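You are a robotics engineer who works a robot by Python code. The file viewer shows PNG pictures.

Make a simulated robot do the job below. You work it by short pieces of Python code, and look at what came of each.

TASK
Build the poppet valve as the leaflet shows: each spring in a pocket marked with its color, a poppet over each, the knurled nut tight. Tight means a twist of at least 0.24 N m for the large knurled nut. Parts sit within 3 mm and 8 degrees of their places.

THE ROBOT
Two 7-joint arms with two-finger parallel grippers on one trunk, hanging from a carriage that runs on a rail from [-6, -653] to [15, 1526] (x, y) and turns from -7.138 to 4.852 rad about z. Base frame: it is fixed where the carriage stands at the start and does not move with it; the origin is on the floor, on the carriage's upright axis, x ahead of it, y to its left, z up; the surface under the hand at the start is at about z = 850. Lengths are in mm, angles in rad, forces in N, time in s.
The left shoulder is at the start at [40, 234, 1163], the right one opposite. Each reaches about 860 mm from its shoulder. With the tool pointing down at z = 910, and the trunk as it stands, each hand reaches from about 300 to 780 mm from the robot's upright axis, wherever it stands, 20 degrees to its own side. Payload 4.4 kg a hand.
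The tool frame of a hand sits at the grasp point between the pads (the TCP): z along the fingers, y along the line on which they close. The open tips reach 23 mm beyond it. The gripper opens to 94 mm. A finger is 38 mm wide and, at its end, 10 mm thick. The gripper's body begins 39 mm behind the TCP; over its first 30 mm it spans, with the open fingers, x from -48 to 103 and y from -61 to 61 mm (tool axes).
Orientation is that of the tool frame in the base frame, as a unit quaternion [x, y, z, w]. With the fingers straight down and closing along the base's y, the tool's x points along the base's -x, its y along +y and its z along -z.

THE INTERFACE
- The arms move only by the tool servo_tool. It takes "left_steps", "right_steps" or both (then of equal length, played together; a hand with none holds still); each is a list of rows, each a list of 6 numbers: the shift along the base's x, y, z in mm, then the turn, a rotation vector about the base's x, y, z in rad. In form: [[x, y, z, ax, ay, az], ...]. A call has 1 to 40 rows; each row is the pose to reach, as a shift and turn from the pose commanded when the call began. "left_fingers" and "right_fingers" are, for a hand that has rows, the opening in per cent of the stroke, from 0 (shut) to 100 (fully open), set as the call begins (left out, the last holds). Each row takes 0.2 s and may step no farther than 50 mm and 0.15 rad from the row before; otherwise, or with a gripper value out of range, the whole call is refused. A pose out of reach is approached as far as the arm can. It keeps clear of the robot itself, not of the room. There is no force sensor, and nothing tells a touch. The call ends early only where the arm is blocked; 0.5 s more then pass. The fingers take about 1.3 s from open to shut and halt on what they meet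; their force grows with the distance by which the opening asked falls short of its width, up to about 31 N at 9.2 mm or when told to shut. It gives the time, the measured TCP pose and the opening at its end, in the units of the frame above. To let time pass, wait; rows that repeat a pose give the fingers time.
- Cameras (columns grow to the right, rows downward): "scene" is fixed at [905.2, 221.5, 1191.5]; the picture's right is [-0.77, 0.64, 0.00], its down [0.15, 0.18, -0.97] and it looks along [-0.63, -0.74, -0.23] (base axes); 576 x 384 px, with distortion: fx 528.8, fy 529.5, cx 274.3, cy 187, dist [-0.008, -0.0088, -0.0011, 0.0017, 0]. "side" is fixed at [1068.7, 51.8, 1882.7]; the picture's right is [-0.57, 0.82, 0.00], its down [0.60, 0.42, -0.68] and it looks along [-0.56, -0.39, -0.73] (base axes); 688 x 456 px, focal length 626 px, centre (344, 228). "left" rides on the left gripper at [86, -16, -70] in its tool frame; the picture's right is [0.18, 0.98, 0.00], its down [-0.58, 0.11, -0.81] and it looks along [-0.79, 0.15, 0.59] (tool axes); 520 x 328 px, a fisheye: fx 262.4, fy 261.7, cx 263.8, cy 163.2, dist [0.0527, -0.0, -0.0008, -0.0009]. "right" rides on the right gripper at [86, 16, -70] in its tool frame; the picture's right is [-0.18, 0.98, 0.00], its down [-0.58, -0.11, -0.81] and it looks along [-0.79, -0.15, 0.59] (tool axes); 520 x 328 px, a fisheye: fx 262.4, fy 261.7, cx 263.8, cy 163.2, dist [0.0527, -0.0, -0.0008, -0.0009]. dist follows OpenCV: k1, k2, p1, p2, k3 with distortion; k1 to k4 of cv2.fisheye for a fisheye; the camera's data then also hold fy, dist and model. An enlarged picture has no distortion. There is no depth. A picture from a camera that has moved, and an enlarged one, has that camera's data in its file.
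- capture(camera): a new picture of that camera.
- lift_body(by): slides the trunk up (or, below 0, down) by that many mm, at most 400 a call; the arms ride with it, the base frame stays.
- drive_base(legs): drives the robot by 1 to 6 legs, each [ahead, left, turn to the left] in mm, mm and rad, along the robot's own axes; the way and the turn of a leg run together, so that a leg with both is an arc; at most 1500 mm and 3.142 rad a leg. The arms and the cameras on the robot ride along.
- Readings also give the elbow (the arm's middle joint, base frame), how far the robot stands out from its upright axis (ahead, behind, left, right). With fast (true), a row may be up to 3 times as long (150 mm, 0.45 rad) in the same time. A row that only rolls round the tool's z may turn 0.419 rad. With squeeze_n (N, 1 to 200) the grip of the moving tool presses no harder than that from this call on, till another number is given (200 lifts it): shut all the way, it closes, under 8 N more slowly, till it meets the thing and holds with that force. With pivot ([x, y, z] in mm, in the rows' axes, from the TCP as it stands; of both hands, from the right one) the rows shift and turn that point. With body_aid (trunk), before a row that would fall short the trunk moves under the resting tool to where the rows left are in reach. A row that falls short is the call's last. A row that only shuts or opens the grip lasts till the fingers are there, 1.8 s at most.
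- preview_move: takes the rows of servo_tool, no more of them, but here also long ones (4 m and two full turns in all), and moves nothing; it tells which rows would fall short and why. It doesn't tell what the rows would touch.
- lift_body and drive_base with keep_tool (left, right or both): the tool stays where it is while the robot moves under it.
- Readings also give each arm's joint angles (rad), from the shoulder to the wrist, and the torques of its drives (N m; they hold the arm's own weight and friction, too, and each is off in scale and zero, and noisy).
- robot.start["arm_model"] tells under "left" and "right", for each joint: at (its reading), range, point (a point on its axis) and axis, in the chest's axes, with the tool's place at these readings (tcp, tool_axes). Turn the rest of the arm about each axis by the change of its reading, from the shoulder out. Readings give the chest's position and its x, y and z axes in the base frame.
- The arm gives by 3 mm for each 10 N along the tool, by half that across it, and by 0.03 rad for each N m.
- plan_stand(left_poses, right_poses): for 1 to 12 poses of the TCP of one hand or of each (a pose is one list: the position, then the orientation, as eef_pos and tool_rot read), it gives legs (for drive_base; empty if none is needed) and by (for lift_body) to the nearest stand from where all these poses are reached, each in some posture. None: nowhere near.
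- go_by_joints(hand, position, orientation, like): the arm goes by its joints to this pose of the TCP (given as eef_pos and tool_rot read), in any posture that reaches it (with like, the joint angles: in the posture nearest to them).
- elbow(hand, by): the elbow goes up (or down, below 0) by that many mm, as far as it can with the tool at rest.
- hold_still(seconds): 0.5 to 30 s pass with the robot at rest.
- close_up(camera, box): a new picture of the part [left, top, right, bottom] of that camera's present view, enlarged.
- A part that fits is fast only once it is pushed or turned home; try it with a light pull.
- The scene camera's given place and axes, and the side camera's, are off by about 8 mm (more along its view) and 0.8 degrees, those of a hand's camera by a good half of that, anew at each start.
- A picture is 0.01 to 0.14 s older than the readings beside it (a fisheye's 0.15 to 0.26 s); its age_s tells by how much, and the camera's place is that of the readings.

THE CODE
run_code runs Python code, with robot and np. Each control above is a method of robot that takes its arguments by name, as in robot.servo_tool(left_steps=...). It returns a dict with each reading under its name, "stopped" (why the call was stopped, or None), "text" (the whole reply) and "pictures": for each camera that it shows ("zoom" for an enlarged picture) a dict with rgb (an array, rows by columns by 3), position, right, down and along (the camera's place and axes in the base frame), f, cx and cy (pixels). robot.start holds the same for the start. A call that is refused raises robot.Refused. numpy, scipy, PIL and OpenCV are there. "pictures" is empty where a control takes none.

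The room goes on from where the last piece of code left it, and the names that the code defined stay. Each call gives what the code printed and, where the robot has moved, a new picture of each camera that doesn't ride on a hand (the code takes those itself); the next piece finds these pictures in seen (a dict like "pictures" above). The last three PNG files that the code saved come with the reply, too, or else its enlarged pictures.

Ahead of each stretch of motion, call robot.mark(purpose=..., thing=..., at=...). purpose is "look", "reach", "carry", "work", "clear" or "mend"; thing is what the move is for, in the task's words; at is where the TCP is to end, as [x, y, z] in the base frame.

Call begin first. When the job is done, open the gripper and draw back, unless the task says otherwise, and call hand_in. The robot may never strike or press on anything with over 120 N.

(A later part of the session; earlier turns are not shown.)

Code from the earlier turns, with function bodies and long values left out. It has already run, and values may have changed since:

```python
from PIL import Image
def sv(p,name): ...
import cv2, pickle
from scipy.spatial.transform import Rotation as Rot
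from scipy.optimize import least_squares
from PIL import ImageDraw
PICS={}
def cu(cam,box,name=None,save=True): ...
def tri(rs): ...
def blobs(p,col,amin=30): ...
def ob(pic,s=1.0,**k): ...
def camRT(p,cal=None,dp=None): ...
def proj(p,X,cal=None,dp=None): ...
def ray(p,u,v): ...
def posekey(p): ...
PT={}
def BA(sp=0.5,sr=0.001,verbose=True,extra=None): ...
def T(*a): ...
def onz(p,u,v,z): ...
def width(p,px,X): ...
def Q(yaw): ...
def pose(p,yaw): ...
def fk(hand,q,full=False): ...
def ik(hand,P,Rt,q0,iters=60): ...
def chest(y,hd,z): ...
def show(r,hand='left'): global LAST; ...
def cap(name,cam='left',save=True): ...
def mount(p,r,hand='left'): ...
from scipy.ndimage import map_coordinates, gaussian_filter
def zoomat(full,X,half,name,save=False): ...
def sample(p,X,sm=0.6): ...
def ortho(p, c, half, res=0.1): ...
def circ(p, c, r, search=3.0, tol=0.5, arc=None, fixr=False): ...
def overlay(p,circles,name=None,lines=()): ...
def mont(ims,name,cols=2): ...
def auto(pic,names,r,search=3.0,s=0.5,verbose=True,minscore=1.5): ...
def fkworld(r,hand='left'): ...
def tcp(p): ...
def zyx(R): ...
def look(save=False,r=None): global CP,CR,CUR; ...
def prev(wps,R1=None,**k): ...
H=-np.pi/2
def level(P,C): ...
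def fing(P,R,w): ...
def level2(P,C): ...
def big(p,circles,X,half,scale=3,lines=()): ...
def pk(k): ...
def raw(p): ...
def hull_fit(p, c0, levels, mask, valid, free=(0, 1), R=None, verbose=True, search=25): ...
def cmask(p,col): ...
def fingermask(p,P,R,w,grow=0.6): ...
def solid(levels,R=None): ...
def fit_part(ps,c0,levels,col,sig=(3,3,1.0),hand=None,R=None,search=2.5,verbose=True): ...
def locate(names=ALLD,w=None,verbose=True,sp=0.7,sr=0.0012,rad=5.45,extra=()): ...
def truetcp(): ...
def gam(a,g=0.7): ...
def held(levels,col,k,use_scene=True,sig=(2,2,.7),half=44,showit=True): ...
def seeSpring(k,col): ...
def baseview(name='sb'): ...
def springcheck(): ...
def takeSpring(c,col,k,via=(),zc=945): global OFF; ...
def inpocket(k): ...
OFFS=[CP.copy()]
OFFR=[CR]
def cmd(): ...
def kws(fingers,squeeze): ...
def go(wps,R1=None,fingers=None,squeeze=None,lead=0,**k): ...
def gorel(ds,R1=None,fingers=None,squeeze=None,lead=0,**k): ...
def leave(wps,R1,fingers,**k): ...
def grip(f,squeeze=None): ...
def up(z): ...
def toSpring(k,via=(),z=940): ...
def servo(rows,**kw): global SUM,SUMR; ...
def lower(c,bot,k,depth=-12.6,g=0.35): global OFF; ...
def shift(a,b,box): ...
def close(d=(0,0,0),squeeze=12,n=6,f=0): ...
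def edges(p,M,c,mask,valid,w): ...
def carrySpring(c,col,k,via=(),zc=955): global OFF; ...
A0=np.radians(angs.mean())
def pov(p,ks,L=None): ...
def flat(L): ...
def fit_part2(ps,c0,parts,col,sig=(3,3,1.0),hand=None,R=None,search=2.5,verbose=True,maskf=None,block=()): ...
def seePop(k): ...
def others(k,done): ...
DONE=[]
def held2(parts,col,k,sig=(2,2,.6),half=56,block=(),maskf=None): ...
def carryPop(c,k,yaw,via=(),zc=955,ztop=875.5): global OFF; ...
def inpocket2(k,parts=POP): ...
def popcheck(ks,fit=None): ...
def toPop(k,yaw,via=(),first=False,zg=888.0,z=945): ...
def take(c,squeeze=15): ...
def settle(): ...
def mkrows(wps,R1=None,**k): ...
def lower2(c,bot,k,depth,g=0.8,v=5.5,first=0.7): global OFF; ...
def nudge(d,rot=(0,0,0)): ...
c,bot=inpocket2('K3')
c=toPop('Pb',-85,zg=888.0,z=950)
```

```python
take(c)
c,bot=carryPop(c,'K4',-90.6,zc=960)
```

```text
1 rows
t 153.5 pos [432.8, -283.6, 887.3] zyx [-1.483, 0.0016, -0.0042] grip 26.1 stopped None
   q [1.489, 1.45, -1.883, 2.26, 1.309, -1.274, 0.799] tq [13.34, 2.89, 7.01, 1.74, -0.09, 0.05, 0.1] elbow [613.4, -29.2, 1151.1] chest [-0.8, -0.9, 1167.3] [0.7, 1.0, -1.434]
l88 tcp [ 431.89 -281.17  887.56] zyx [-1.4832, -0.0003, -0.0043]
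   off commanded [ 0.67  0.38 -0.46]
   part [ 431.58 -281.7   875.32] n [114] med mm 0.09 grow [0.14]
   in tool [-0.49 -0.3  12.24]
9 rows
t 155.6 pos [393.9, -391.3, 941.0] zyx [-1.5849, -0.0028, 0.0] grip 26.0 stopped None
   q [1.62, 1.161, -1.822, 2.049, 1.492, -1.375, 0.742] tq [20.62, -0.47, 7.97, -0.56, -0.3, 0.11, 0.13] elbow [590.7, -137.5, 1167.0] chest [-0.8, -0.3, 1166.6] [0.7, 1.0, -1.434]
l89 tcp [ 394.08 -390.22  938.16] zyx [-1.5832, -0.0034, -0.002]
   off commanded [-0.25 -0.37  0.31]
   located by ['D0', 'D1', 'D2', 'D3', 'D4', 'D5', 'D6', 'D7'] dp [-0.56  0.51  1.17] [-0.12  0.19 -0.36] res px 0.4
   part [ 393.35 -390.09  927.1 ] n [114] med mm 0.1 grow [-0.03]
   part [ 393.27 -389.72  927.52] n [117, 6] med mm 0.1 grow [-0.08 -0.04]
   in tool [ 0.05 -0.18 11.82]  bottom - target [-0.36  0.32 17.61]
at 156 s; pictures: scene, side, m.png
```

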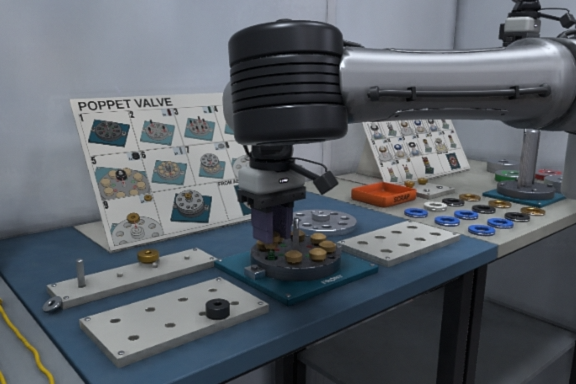

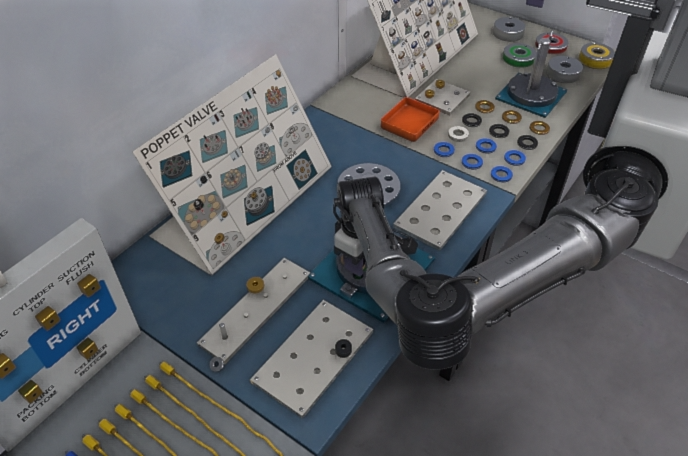

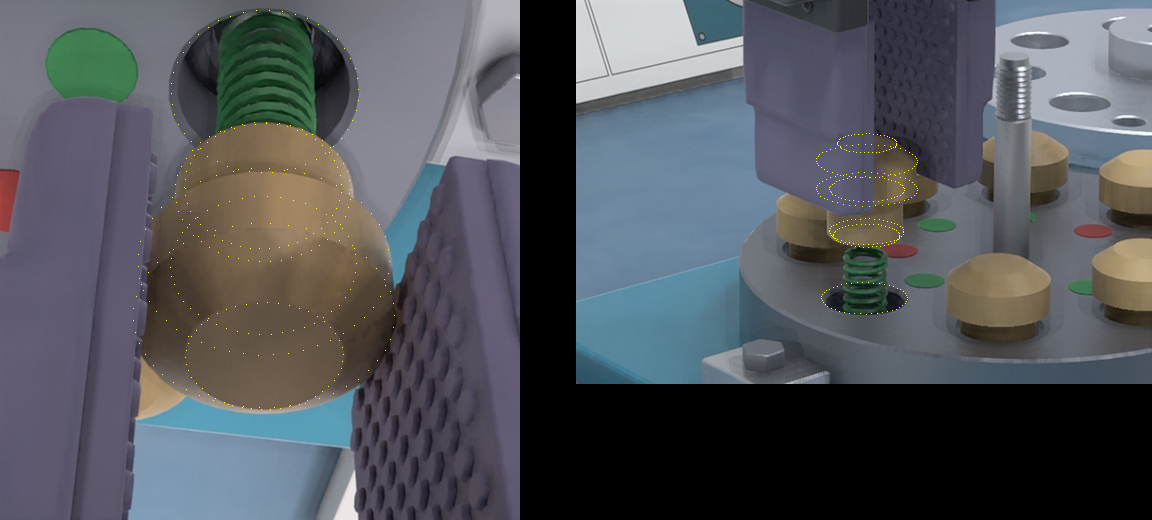

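```python
lower2(c,bot,'K4',-6,g=0.6)
c,bot=inpocket2('K4')
```

```text
seen [  0.36  -0.32 -23.61] by command [ -0.04  -0.41 -23.62]
7 rows
t 157.3 pos [394.3, -390.6, 916.4] zyx [-1.5849, -0.0028, 0.0] grip 26.0 stopped None
   q [1.571, 1.148, -1.836, 2.032, 1.45, -1.33, 0.744] tq [20.59, 1.01, 7.63, 0.56, -0.24, 0.04, 0.06] elbow [587.9, -140.9, 1157.9] chest [-0.8, -0.2, 1166.6] [0.7, 1.0, -1.434]
l90 tcp [ 393.55 -390.73  916.29] zyx [-1.5829, -0.0036, -0.0014]
   off commanded [-0.52  0.08  0.68]
   located by ['D0', 'D1', 'D2', 'D3', 'D6', 'D7'] dp [ 0.16  0.59 -0.23] [ 0.08 -0.01 -0.46] res px 0.6
   bottom - pocket [-0.14 -0.1  -5.88]
at 157 s; pictures: scene, side, m.png
```

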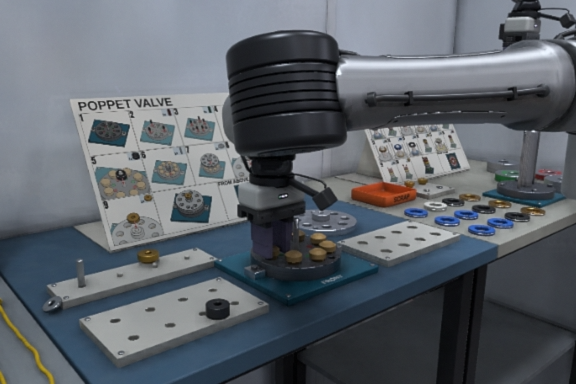

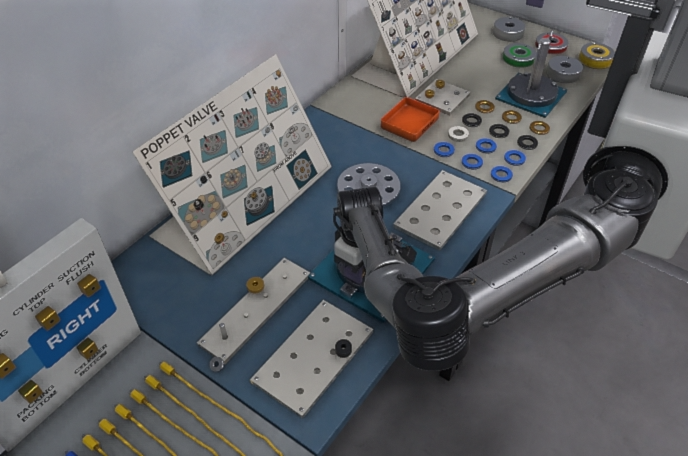

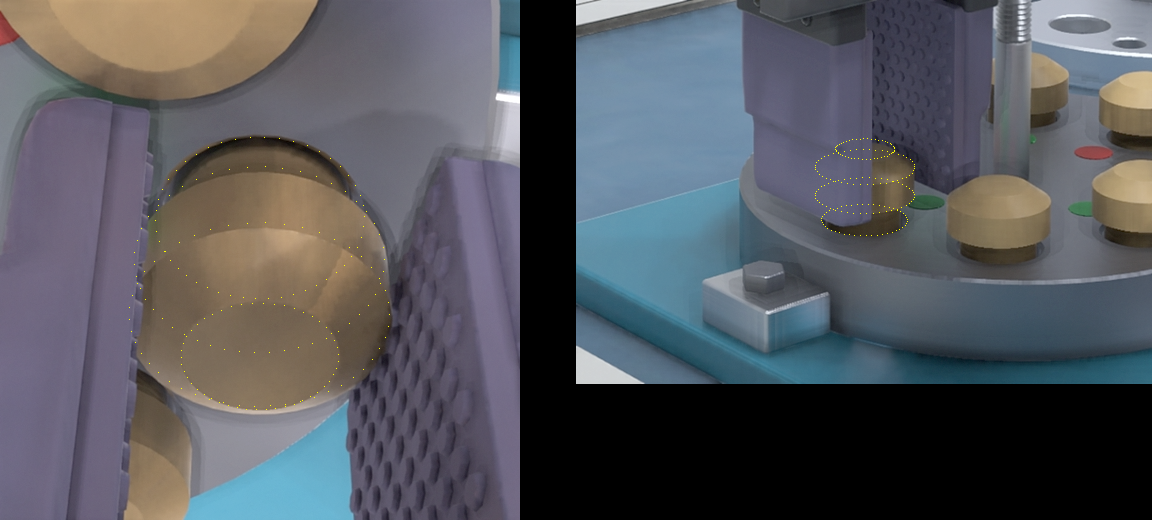

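```python
DONE.append('K4')
S=PT['SP'];robot.mark(purpose='reach',thing='spacer',at=[S[0],S[1],889])
leave([up(950),[S[0],S[1],945],[S[0],S[1],889]],Q(np.radians(-90.6)),48,blend=[12,25])
a=zoomat(CUR,S+[0,0,-6],64,CUR+'a')
for z in [877.5,878.3]:
    print(circ(raw(a),[S[0],S[1],z],15.7,3),circ(raw(a),[S[0],S[1],z],5.6,3))
mont([gam(overlay(raw(a),[(S,16),(S,5.5),(S-[0,0,16.5],16)]),.55),popcheck(DONE)],'m.png')
```

```text
11 rows
t 160.4 pos [544.6, -321.3, 890.8] zyx [-1.5849, -0.0028, 0.0] grip 45.1 stopped None
   q [1.531, 1.482, -1.857, 1.925, 1.45, -1.264, 0.309] tq [13.92, 1.76, 7.17, -0.09, -0.14, 0.06, 0.02] elbow [612.0, -18.1, 1152.5] chest [0.4, 0.1, 1164.9] [0.7, 1.0, -1.434]
l91 tcp [ 542.88 -320.97  889.72] zyx [-1.5835, -0.004, -0.0016]
   off commanded [-0.96 -0.86  1.33]
(array([ 542.8 , -319.78,  877.5 ]), np.float64(15.674922546071043), 0.04765239741607452, 3.1928509812684163) (array([ 542.74, -319.61,  877.5 ]), np.float64(5.33515175091973), 0.04132345623673661, 2.1614869090154096)
(array([ 542.64, -318.93,  878.3 ]), np.float64(15.513249305704353), 0.043982959547583356, 2.5764244316178377) (array([ 542.58, -318.75,  878.3 ]), np.float64(5.278712392676128), 0.03922022875612097, 2.1296987760428467)
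at 160 s; pictures: scene, side, m.png
```

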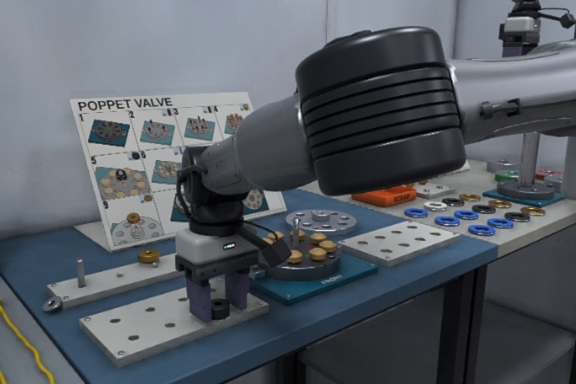

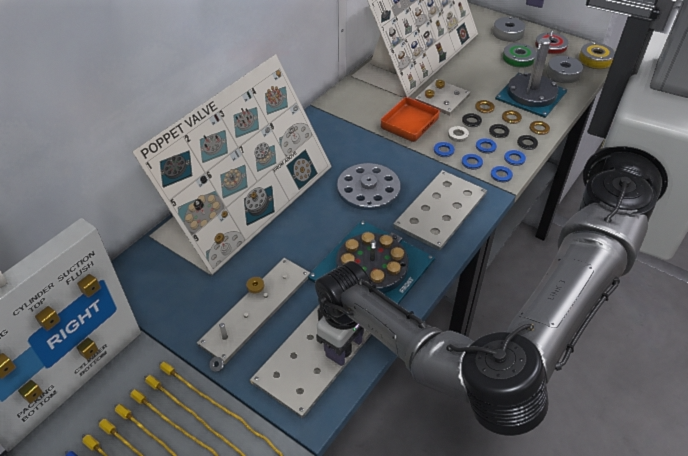

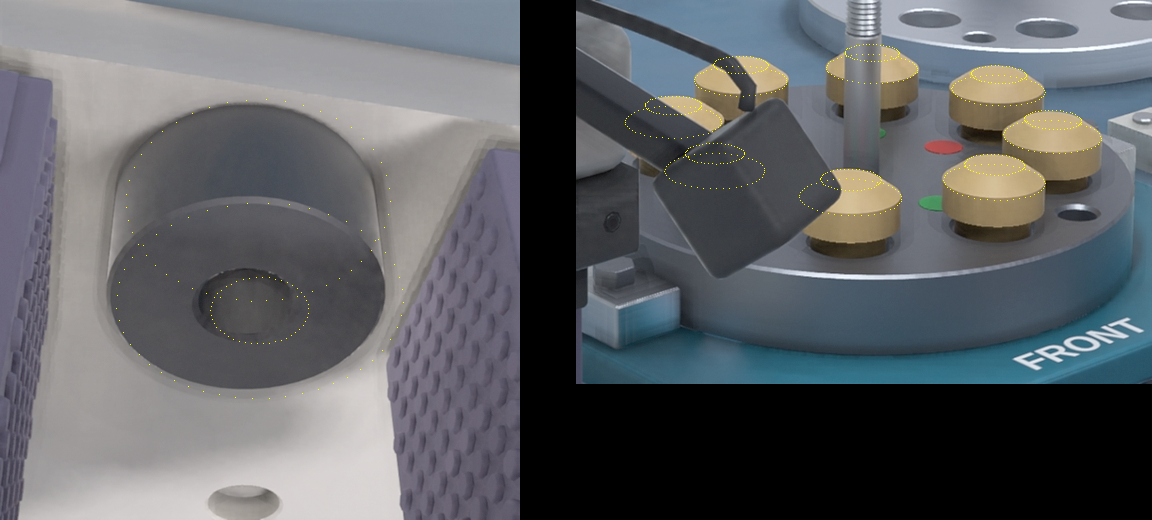

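```python
def gradedges(p,X3,Tn,c,valid,w):
    # X3: model points, Tn: their tangents; search the strongest edge along the picture normal
    im=np.log(gaussian_filter(np.asarray(p['rgb']).astype(float),(0.8,0.8,0))+12);Hh,Ww=im.shape[:2]
    q=proj(p,X3+c);t=proj(p,X3+c+Tn*0.05)-q;t/=np.linalg.norm(t,axis=1)[:,None];n=np.c_[t[:,1],-t[:,0]]
    ds=np.arange(-w,w+.01,0.5);qq=q[:,None]+ds[None,:,None]*n[:,None]
    V=0
    for o in(-1.5,0,1.5):
        q2=qq+o*t[:,None];V=V+np.stack([map_coordinates(im[...,k],[q2[...,1],q2[...,0]],order=1) for k in range(3)],-1)/3
    G=np.linalg.norm(np.gradient(V,axis=1),axis=-1);k=(G*np.exp(-.5*(ds/w)**2)).argmax(1);g=G[np.arange(len(k)),k]
    ok=(k>0)&(k<len(ds)-1)&(g>0.008)&(q[:,0]>w+2)&(q[:,0]<Ww-w-3)&(q[:,1]>w+2)&(q[:,1]<Hh-w-3)
    qi=np.clip(q.astype(int),0,[Ww-1,Hh-1]);ok&=valid[qi[:,1],qi[:,0]]
    return X3[ok],n[ok],(q+ds[k][:,None]*n)[ok]
def model_pts(p,c,feats,R):
    o=R.T@(camRT(p,None,p.get('dp'))[1]-c);X=[];Tn=[]
    for f in feats:
        if f[0] in('top','near','far'):
            dz,r=f[1:3];cc=np.array(f[3]) if len(f)>3 else np.zeros(2);oo=o[:2]-cc;a0=np.arctan2(oo[1],oo[0]);half=np.arccos(min(1,r/np.linalg.norm(oo)))
            N=int(np.clip(r*5,30,160))
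            th=np.linspace(0,2*np.pi,N,endpoint=False) if f[0]=='top' else (a0+np.linspace(-half,half,N//2) if f[0]=='near' else a0+np.linspace(half,2*np.pi-half,N//2))
            X.append(np.c_[cc[0]+r*np.cos(th),cc[1]+r*np.sin(th),np.full_like(th,dz)]);Tn.append(np.c_[-np.sin(th),np.cos(th),0*th])
        elif f[0]=='side':
            z0,z1,r=f[1:];a0=np.arctan2(o[1],o[0]);half=np.arccos(r/np.hypot(*o[:2]));z=np.linspace(z0,z1,max(4,int(abs(z1-z0)*1.2)))
            for a in(a0-half,a0+half): X.append(np.c_[np.full_like(z,r*np.cos(a)),np.full_like(z,r*np.sin(a)),z]);Tn.append(np.tile([0,0,1.],(len(z),1)))
    return np.vstack(X)@R.T,np.vstack(Tn)@R.T
def fit_grad(ps,c0,feats,sig=(3,3,1),hand=None,R=None,search=1.5,tilt=0,verbose=True,block=(),ret=False):
    ps=[PICS[p] if isinstance(p,str) else p for p in ps];R0=np.eye(3) if R is None else R;c=np.array(c0,float);c0=c.copy();w3=np.zeros(3)
    fl=feats if isinstance(feats[0],list) else [feats]*len(ps)
    valid=[~fingermask(p,*hand,grow=1.0) if hand else np.ones(p['rgb'].shape[:2],bool) for p in ps]
    for p,v in zip(ps,valid):
        for B in block:
            m=np.zeros(v.shape,np.uint8);cv2.fillConvexPoly(m,cv2.convexHull(np.clip(proj(p,B),-3000,3000).astype(np.int32)),1);v&=cv2.dilate(m,np.ones((7,7),np.uint8))==0
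    sc=[np.linalg.norm(proj(p,c+camRT(p)[0][:,0])-proj(p,c)) for p in ps]
    ts=np.maximum(np.array(tilt,float)*np.ones(3),1e-6)
    for it,sw in enumerate([search,search,search*.6,.5,.35]):
        Rc=Rot.from_rotvec(w3).as_matrix();Es=[]
        for p,v,k,ft in zip(ps,valid,sc,fl):
            P3,N,E=gradedges(p,*model_pts(p,c,ft,Rc@R0),c,v,max(2.0,k*sw));Es.append((P3@Rc,N,E))
        n=sum(len(e[2]) for e in Es)
        def f(x):
            Rx=Rot.from_rotvec(x[3:]).as_matrix()
            return np.concatenate([((proj(p,P3@Rx.T+x[:3])-E)*N).sum(1)/k/0.15 for p,(P3,N,E),k in zip(ps,Es,sc) if len(E)]+[(x[:3]-c0)/np.array(sig)*3,x[3:]/ts*3])
        def loss(z):
            rho=np.vstack([np.log1p(z),1/(1+z),-1/(1+z)**2]) if it>0 else np.vstack([2*(np.sqrt(1+z)-1),(1+z)**-.5,-.5*(1+z)**-1.5])
            rho[0,n:]=z[n:];rho[1,n:]=1;rho[2,n:]=0;return rho
        s=least_squares(f,np.r_[c,w3],loss=loss,f_scale=1.5,x_scale=[1,1,1,.02,.02,.02]);c=s.x[:3];w3=s.x[3:]
    if verbose: print('   fit',c,'turn',np.round(w3,4).tolist(),'n',[len(e[2]) for e in Es],'med mm',(np.median(np.abs(s.fun))*.15).round(2))
    return (c,Rot.from_rotvec(w3).as_matrix()@R0) if ret else c
def drawf(p,c,feats,R=None,g=0.6):
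    if isinstance(p,str): p=PICS[p]
    X,_=model_pts(p,np.array(c),feats,np.eye(3) if R is None else R)
    im=Image.fromarray(gam(p['rgb'],g));d=ImageDraw.Draw(im)
    for u,v in proj(p,X+c): d.point((round(u),round(v)),fill=(255,255,0))
    return np.array(im)
SPF=[('far',-0.3,15.75),('near',-0.6,16),('near',-15.6,16),('side',-1,-15.5,16),('far',0,6.1)]
c,Rm=fit_grad([raw(CUR+'a')],[542.8,-319.6,877.9],SPF,sig=(3,3,1),hand=(CP,CR,45),ret=True)
im0=drawf(raw(CUR+'a'),c,SPF)
take(c,20)
a=zoomat(CUR,c+[0,0,-6],64,CUR+'a');w=LAST['left_grip_width']
c=fit_grad([raw(a)],c,SPF,sig=(3,3,.3),hand=(CP,CR,w));OFF=CR.inv().apply(c-CP);print('in tool',OFF)
mont([im0,drawf(raw(a),c,SPF)],'m0.png')
assert 30<w<33 and abs(OFF[1])<1 and abs(OFF[0])<3
R1=Q(np.radians(-90.6));tg=PT['STUD']+[0,0,4+16]-R1.apply(OFF)
robot.mark(purpose='carry',thing='spacer',at=[tg[0],tg[1],912])
go([up(tg[2]+14),[tg[0],tg[1],tg[2]+14],tg],R1,blend=[50,12])
locate()
```

```text
fit [ 543.09 -321.32  876.63] turn [0.0, 0.0, -0.0] n [166] med mm 0.04
1 rows
t 161.8 pos [544.9, -321.3, 890.7] zyx [-1.5821, -0.0028, 0.0] grip 31.1 stopped None
   q [1.531, 1.482, -1.857, 1.925, 1.45, -1.265, 0.309] tq [14.34, 1.43, 7.4, 0.63, -0.25, -0.02, 0.18] elbow [612.0, -18.1, 1152.5] chest [0.5, 0.2, 1164.9] [0.7, 1.0, -1.434]
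l92 tcp [ 543.14 -321.06  889.72] zyx [-1.5834, -0.0038, -0.0009]
   off commanded [-0.69 -0.74  1.16]
   fit [ 543.25 -321.53  877.1 ] turn [-0.0, -0.0, -0.0] n [106] med mm 0.11
in tool [-0.43  0.13 12.62]
12 rows
t 164.4 pos [343.0, -391.8, 973.4] zyx [-1.5821, -0.0028, 0.0] grip 31.0 stopped None
   q [1.686, 1.07, -1.796, 2.119, 1.553, -1.435, 0.892] tq [22.37, 0.39, 8.33, -0.01, -0.24, 0.02, 0.12] elbow [575.3, -168.2, 1180.9] chest [1.2, 0.8, 1163.3] [0.7, 1.0, -1.434]
l93 tcp [ 341.19 -390.67  973.3 ] zyx [-1.582, -0.0015, -0.002]
   off commanded [ 0.34 -1.43 -0.26]
   located by ['D0', 'D1', 'D3', 'D4', 'D5', 'D7'] dp [0.46 0.18 1.31] [-0.14 -0.32 -0.16] res px 0.4
at 164 s; pictures: scene, side, m0.png
```

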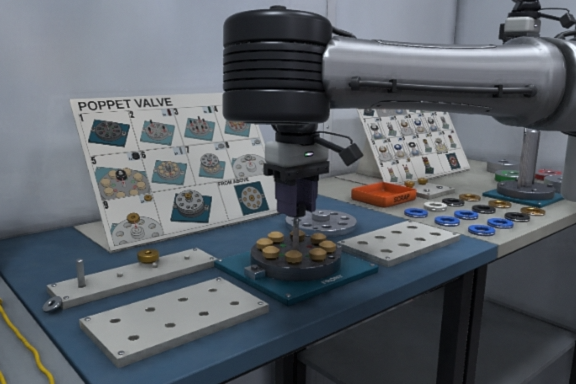

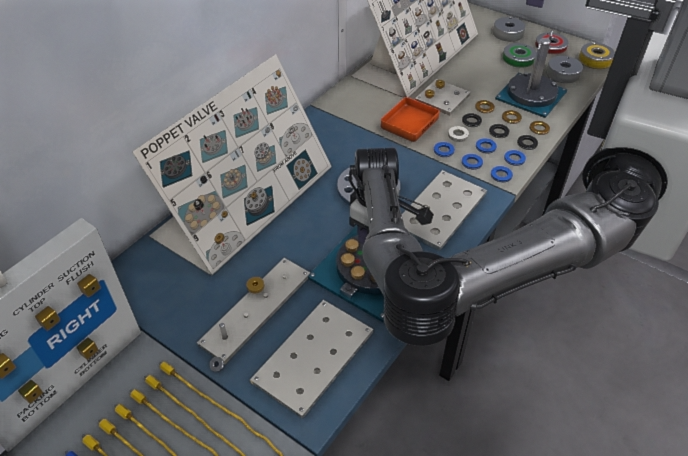

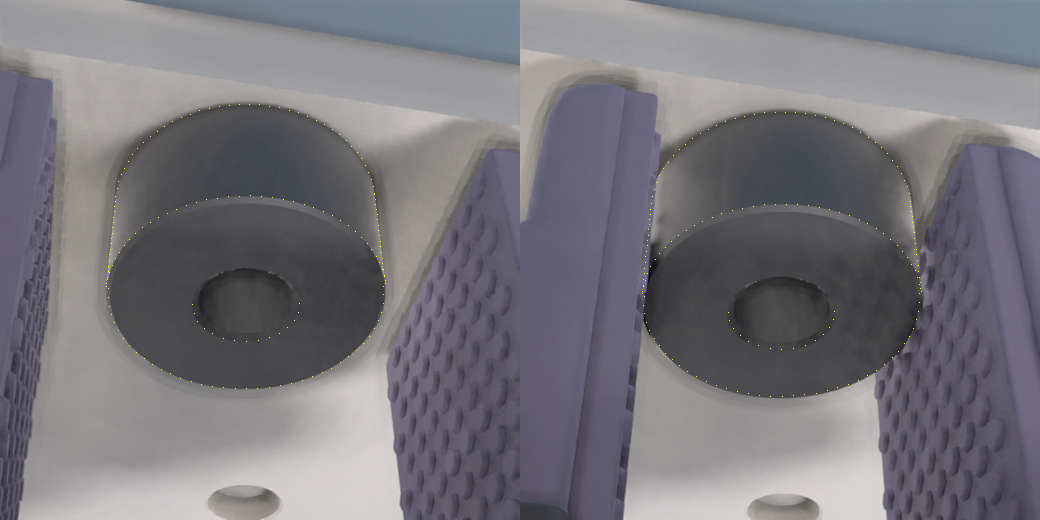

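```python
def heldg(feats,k,hgt,half=62,sfeats=None,sig=(2,2,1.0),tilt=0,block=()):
    P,R=truetcp();c0=P+R.apply(OFF);w=LAST['left_grip_width'];Rm=R.as_matrix()@np.diag([-1,1,-1.])@RIN
    a=zoomat(CUR,c0+[0,0,-hgt/2],half,CUR+'a');b=zoomat('scene0',c0+[0,0,-hgt/2-5],48,'s'+CUR)
    c1=fit_grad([a],c0,feats,(2,2,.05),(P,R,w),Rm,block=block)
    c,Rm=fit_grad([a,b],c1,[feats,sfeats or feats],sig,(P,R,w),Rm,search=1.2,tilt=tilt,ret=True,block=block)
    bot=c+Rm@[0,0,-hgt];print('   in tool',R.inv().apply(c-P),' bottom - target',bot-PT[k],'axis',np.round(Rm[:,2],4).tolist())
    mont([drawf(a,c,feats,Rm),drawf(b,c,sfeats or feats,Rm)],'m.png');return c,bot
RIN=np.eye(3)
c,bot=heldg(SPF,'STUD',16,sfeats=SPF[:4])
STF=[('side',-2,-55,4.95),('far',-1,4.9)]
b=PICS['s'+CUR];cs=fit_grad([b],PT['STUD'],[('side',-20,-40,5.0)],(1,1,.01));print(cs-PT['STUD'])
```

```text
fit [ 341.73 -391.01  962.03] turn [0.0, -0.0, 0.0] n [106] med mm 0.07
   fit [ 341.68 -390.77  962.28] turn [0.0, 0.0, -0.0] n [106, 20] med mm 0.03
   in tool [-0.24  0.04 12.35]  bottom - target [ 0.13 -1.31  5.21] axis [0.0017, 0.0016, 1.0]
   fit [ 341.6  -389.47  941.07] turn [-0.0, -0.0, 0.0] n [47] med mm 0.01
[0.09 0.02 0.  ]
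at 164 s; pictures: m.png
```

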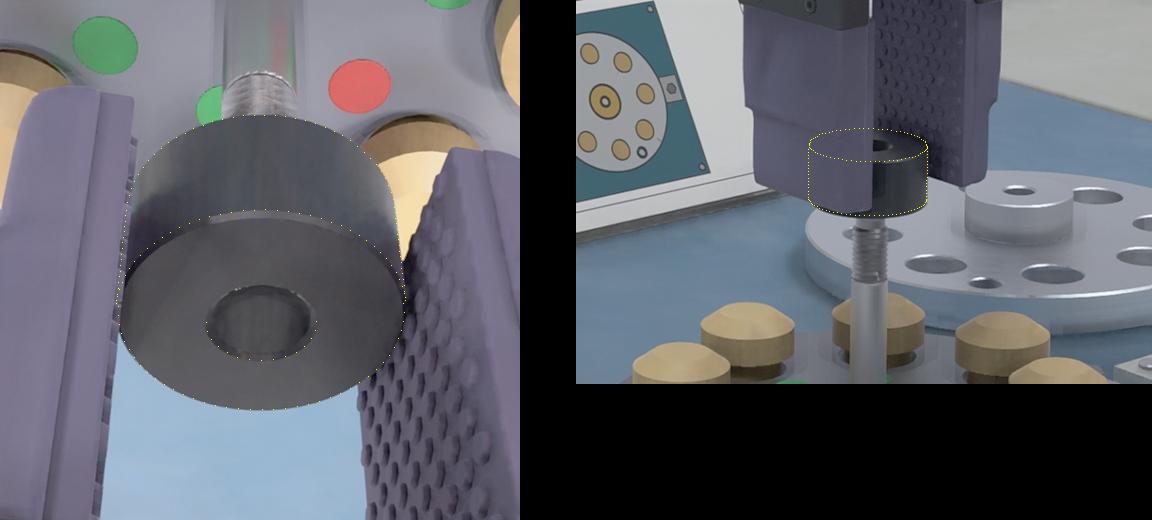

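```python
lower2(c,bot,'STUD',-7,g=0.7,v=4.5,first=2)
locate();c,bot=heldg(SPF,'STUD',16,sfeats=SPF[:4])
```

```text
seen [ -0.13   1.31 -12.21] by command [ -0.14  -0.14 -11.27]
5 rows
t 165.6 pos [341.8, -390.9, 962.8] zyx [-1.5849, -0.0057, 0.0] grip 31.0 stopped None
   q [1.665, 1.072, -1.805, 2.124, 1.527, -1.415, 0.899] tq [19.83, 0.14, 6.66, 0.7, 0.28, -0.41, 0.08] elbow [578.6, -166.4, 1175.7] chest [-0.7, -1.2, 1164.1] [0.7, 1.0, -1.434]
l94 tcp [ 341.47 -389.15  963.69] zyx [-1.5837, -0.008, -0.0001]
   off commanded [-0.26 -1.09  1.56]
   located by ['D0', 'D1', 'D2', 'D3', 'D4', 'D5'] dp [ 0.24  0.22 -0.97] [ 0.33 -0.02 -0.08] res px 0.6
   fit [ 341.77 -389.25  950.34] turn [0.0, -0.0, 0.0] n [105] med mm 0.02
   fit [ 341.74 -389.09  950.53] turn [0.0, -0.0, 0.0] n [105, 25] med mm 0.02
   in tool [-0.09  0.04 12.16]  bottom - target [ 0.22  0.27 -6.54] axis [0.0002, 0.0076, 1.0]
at 166 s; pictures: scene, side, m.png
```

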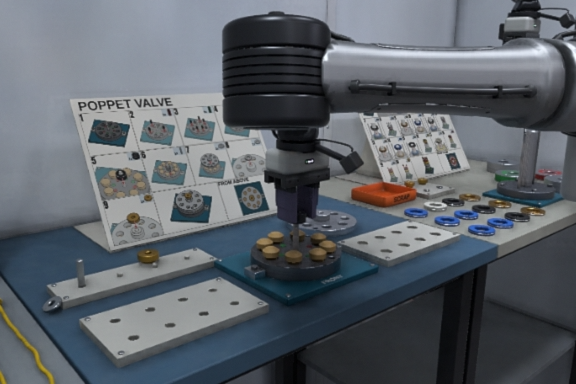

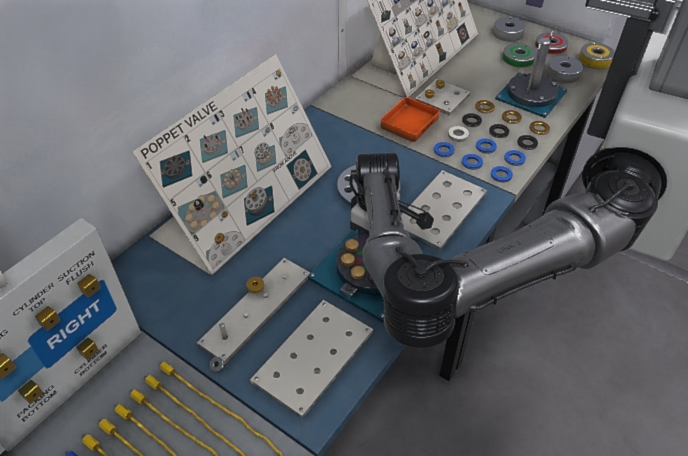

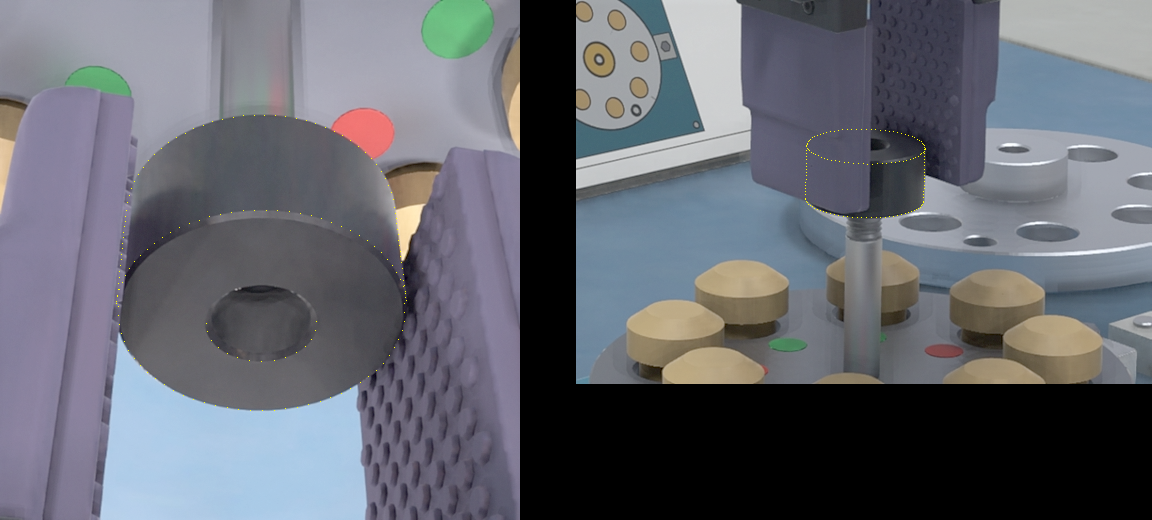

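```python
P,R=truetcp();OFF=R.inv().apply(c-P)
dz=PT['C'][2]+0.6-bot[2]
gorel([[-0.15,-0.7,-4],[-0.15,-0.7,dz]],None,vmax=9,acc=7,blend=3)
locate();P,R=truetcp();c=P+R.apply(OFF);print(c-[0,0,16]-PT['C'])
a=zoomat(CUR,c+[0,0,-4],70,CUR+'a');b=zoomat('scene0',c,48,'s'+CUR)
mont([drawf(a,c,SPF),drawf(b,c,SPF)],'m.png')
```

```text
8 rows
t 167.5 pos [342.2, -391.4, 913.5] zyx [-1.5849, -0.0014, -0.0042] grip 31.0 stopped None
   q [1.566, 1.052, -1.836, 2.093, 1.431, -1.337, 0.904] tq [21.34, 2.18, 7.05, 1.19, 0.01, -0.2, -0.06] elbow [575.9, -171.9, 1153.9] chest [-0.7, -0.8, 1164.1] [0.7, 1.1, -1.434]
l95 tcp [ 341.04 -389.67  912.61] zyx [-1.584, -0.0025, -0.0002]
   off commanded [ 0.14 -0.82  0.94]
   located by ['D0', 'D1', 'D2', 'D3'] dp [ 0.12  0.33 -0.18] [0.09 0.05 0.02] res px 0.5
[-0.29  0.11 -0.05]
at 168 s; pictures: scene, side, m.png
```

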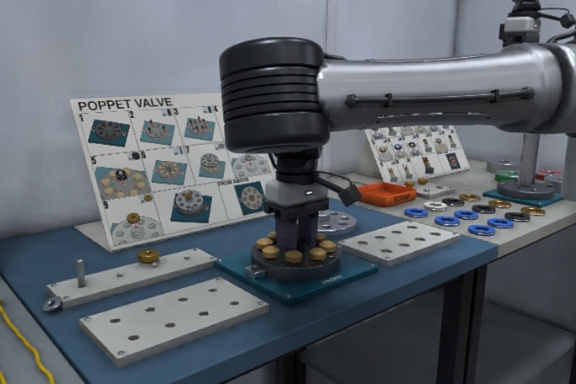

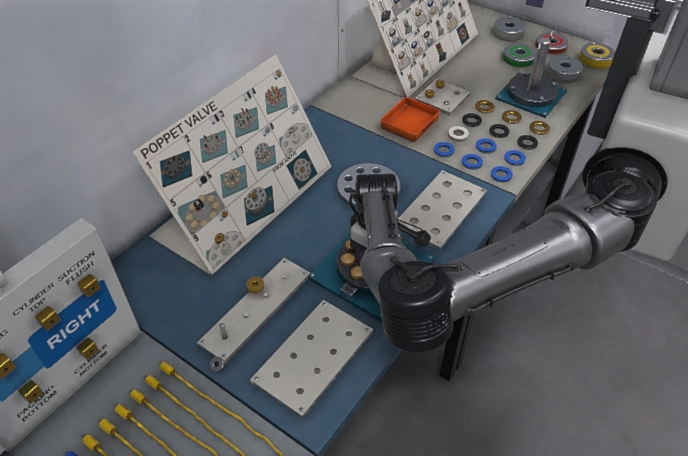

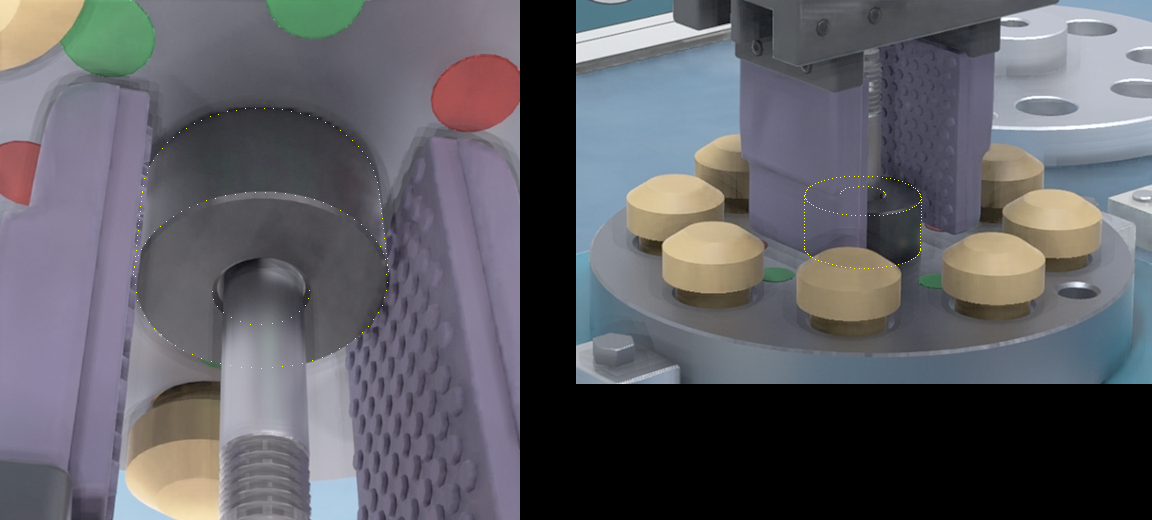

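```python
PNF=[('side',-2,-38,5.0),('far',-0.9,4.9)]
ps=['sc_rackA','sd_rackA','l13d','l1_c']
c_pin,Rp=fit_grad(ps,PT['PIN'],PNF,sig=(2,2,1),tilt=(.2,.2,0),ret=True,search=1.5)
print('axis',Rp[:,2], 'at rack top',c_pin-Rp[:,2]*42)
ims=[]
for n in ps+['pin1']:
    im=drawf(n,c_pin,PNF+[('top',-42,6)],Rp);u,v=proj(PICS[n],c_pin-[0,0,21]);ims.append(np.array(Image.fromarray(im).crop((int(u-110),int(v-120),int(u+110),int(v+120))).resize((440,480))))
a0=A0-np.radians(67.5);PT['PHB']=PT['C']+64.3*np.array([np.cos(a0),np.sin(a0),0])
print(PT['PHB'])
look();locate()
z=zoomat(CUR,PT['PHB'],44,CUR+'ph')
for n in ['sd_base','sc_base','sb',CUR+'ph','l52a']:
    for r_ in (6.3,):
        try: print(n,circ(n,PT['PHB'],r_,1.0,tol=.35))
        except Exception as e: print(n,e)
ims.append(big('sd_base',[(PT['PHB'],6.3),(PT['PHB']-[0,0,1.1],5.2)],PT['PHB'],30,8))
mont(ims,'m.png',3)
```

```text
fit [ 649.97 -522.52  904.26] turn [-0.0017, 0.0013, 0.0] n [101, 98, 100, 99] med mm 0.12
axis [0. 0. 1.] at rack top [ 649.92 -522.59  862.26]
[ 317.52 -329.89  884.31]
l96 tcp [ 341.04 -389.67  912.61] zyx [-1.584, -0.0025, -0.0002]
   located by ['D0', 'D1', 'D2', 'D3'] dp [ 0.12  0.33 -0.18] [0.09 0.05 0.02] res px 0.5
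sd_base (array([ 317.48, -330.31,  884.31]), np.float64(6.145961357085837), 0.06915322349275677, 1.5638201064327026)
sc_base (array([ 317.71, -330.22,  884.31]), np.float64(6.054349111102791), 0.042746054379437126, 1.2760233916406214)
sb (array([ 317.86, -330.01,  884.31]), np.float64(6.148885672164531), 0.09661009493295403, 1.3577037350921237)
numpy/_core/fromnumeric.py:3860: RuntimeWarning: Mean of empty slice.
  return _methods._mean(a, axis=axis, dtype=dtype,
numpy/_core/_methods.py:144: RuntimeWarning: invalid value encountered in scalar divide
  ret = ret.dtype.type(ret / rcount)
code19:44: RuntimeWarning: invalid value encountered in scalar divide
  return np.array([c[0]+cx,c[1]+cy,c[2]]),rr,float(np.median(np.abs(f.fun))),float(S.max()/np.median(S))
l96ph (array([ 316.52, -330.89,  884.31]), np.float64(6.3), nan, nan)
l52a (array([ 317.61, -330.18,  884.31]), np.float64(6.229946626709756), 0.020049767211785863, 2.322087663806137)
at 168 s; pictures: m.png
```

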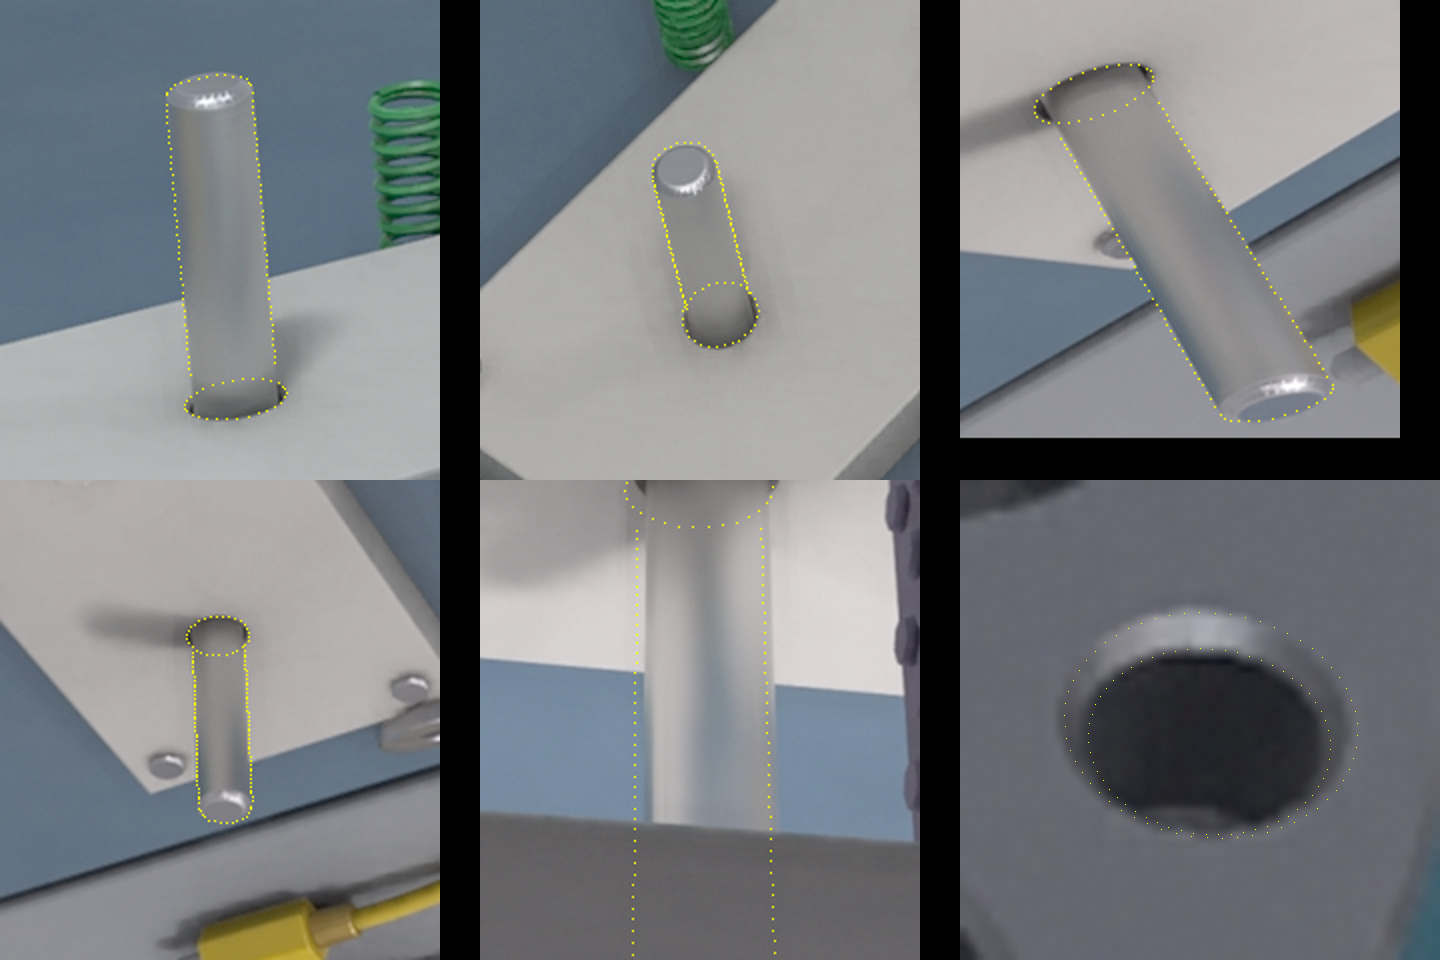

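```python
PT['PHB']=np.array([317.6,-330.2,PT['C'][2]]);PT['PIN']=np.array([649.9,-522.5,904.0])
S=PT['PIN'];robot.mark(purpose='reach',thing='pin',at=[S[0],S[1],914.5])
leave([up(990),[S[0],S[1],965],[S[0],S[1],914.5]],Q(H),43,blend=[18,28])
a=zoomat(CUR,S+[0,0,-18],56,CUR+'a')
PNF=[('side',-2,-38,5.0),('far',-0.5,4.6),('near',-1.2,5.0)]
c=fit_grad([raw(a)],S,PNF,sig=(3,3,.5),hand=(CP,CR,40),search=2.5);print(CR.inv().apply(c-CP))
zoomat(CUR,[700,-497,860],44,'w3')
mont([drawf(raw(a),c,PNF),gam(PICS['w3']['rgb']),popcheck(DONE)],'m.png',3)
```

```text
16 rows
t 171.7 pos [651.2, -523.4, 913.6] zyx [-1.5765, 0.0, 0.0] grip 39.8 stopped None
   q [1.491, 0.906, -1.747, 0.819, 1.7, -1.363, -0.243] tq [28.07, 1.95, 6.03, -1.62, -0.2, 0.1, 0.27] elbow [544.6, -220.7, 1140.7] chest [-0.5, 0.1, 1166.7] [0.7, 1.0, -1.434]
l97 tcp [ 650.07 -520.57  914.19] zyx [-1.5766, 0.0003, 0.001]
   off commanded [ 0.36  1.27 -0.53]
   fit [ 649.86 -521.34  903.89] turn [0.0, -0.0, -0.0] n [114] med mm 0.05
[-0.77 -0.22 10.3 ]
at 172 s; pictures: scene, side, m.png
```

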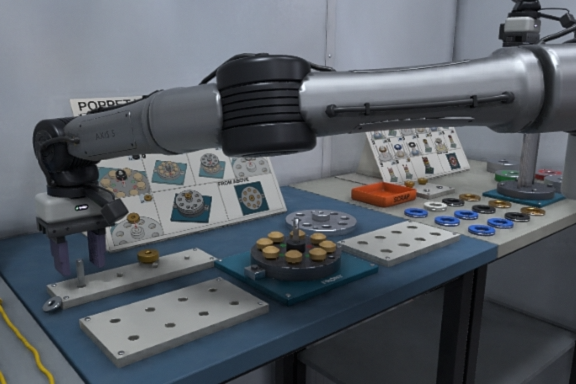

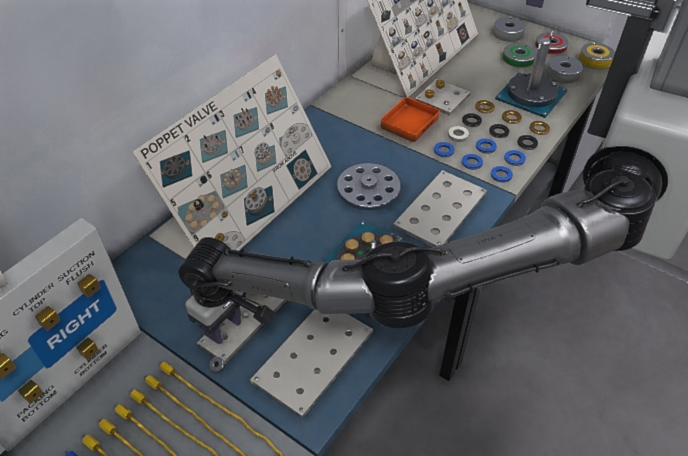

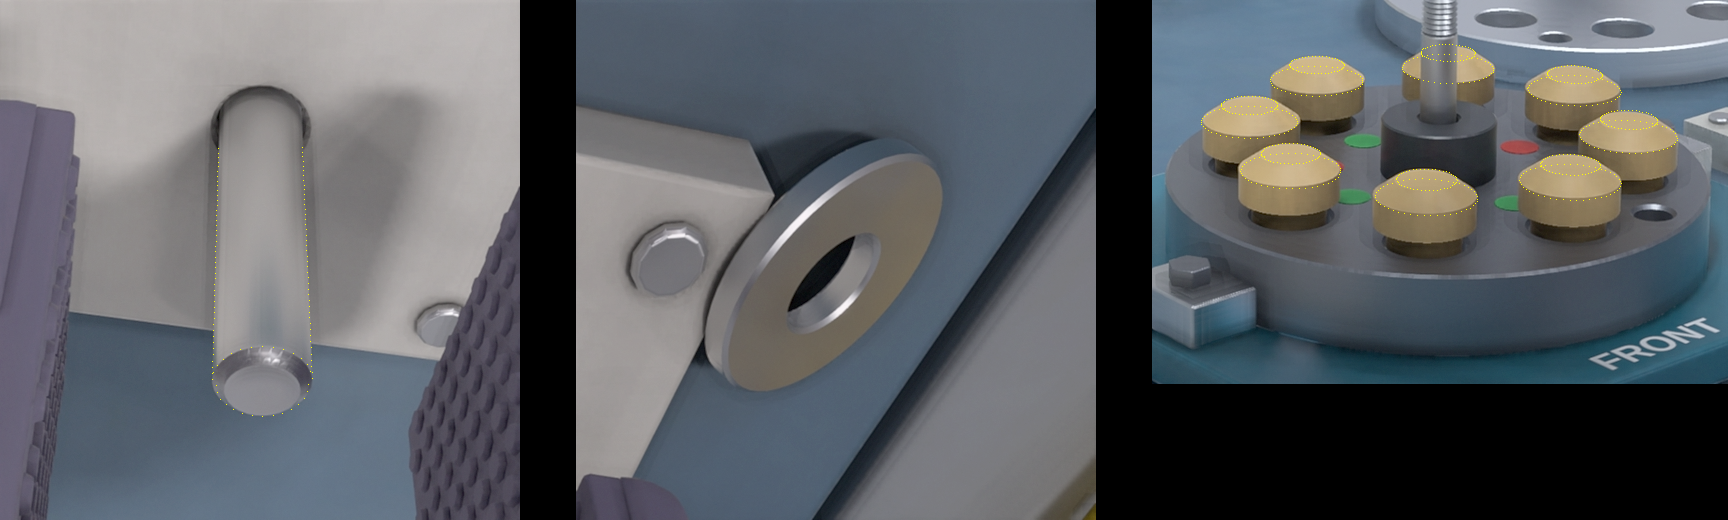

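```python
grip(0,200);w=LAST['left_grip_width']
a=zoomat(CUR,c+[0,0,-18],56,CUR+'a')
c=fit_grad([raw(a)],c,PNF,sig=(3,3,.3),hand=(CP,CR,w));OFF=CR.inv().apply(c-CP);print('in tool',OFF)
assert 7.5<w<10.5 and abs(OFF[1])<1 and abs(OFF[0])<3
tg=PT['PHB']+[0,0,3+52]-Q(H).apply(OFF)
robot.mark(purpose='carry',thing='pin',at=[tg[0],tg[1],931])
go([up(984),[tg[0],tg[1],984],tg],Q(H),blend=[35,18])
locate(extra=[('PHB',6.23)],verbose=2)
P,R=truetcp();c0=P+R.apply(OFF)
a=zoomat(CUR,c0+[0,0,-32],56,CUR+'a');b=zoomat('scene0',c0+[0,0,-36],48,'s'+CUR)
mont([drawf(a,c0,PNF+[('near',-49,5)]),drawf(b,c0,PNF+[('near',-49,5)])],'m.png')
```

```text
1 rows
t 172.7 pos [651.1, -523.4, 913.5] zyx [-1.5765, 0.0, 0.0] grip 8.6 stopped None
   q [1.491, 0.906, -1.747, 0.819, 1.7, -1.363, -0.243] tq [29.64, 2.9, 5.23, -2.15, -0.17, 0.0, 0.05] elbow [544.6, -220.7, 1140.7] chest [-0.5, 0.0, 1166.7] [0.7, 1.0, -1.434]
l98 tcp [ 649.87 -520.68  914.11] zyx [-1.5766, 0.0001, 0.001]
   off commanded [ 0.08  1.14 -0.62]
   fit [ 650.13 -522.83  903.91] turn [-0.0, 0.0, 0.0] n [24] med mm 0.04
in tool [-2.15  0.26 10.2 ]
16 rows
t 176.3 pos [316.9, -328.2, 950.8] zyx [-1.5765, 0.0014, -0.0014] grip 8.6 stopped None
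   q [1.607, 1.121, -1.82, 2.33, 1.433, -1.403, 1.075] tq [20.15, 0.55, 6.78, 1.37, 0.01, -0.06, 0.11] elbow [586.1, -150.9, 1170.8] chest [0.3, 0.4, 1170.9] [0.7, 1.1, -1.434]
l99 tcp [ 315.84 -326.86  950.45] zyx [-1.5755, 0.0002, -0.0021]
   off commanded [-1.33  1.28  1.19]
    PHB [-0.45 -0.16] r 6.23 e 0.114 sc 2.0 False
   no landmarks
at 176 s; pictures: scene, side, m.png
```

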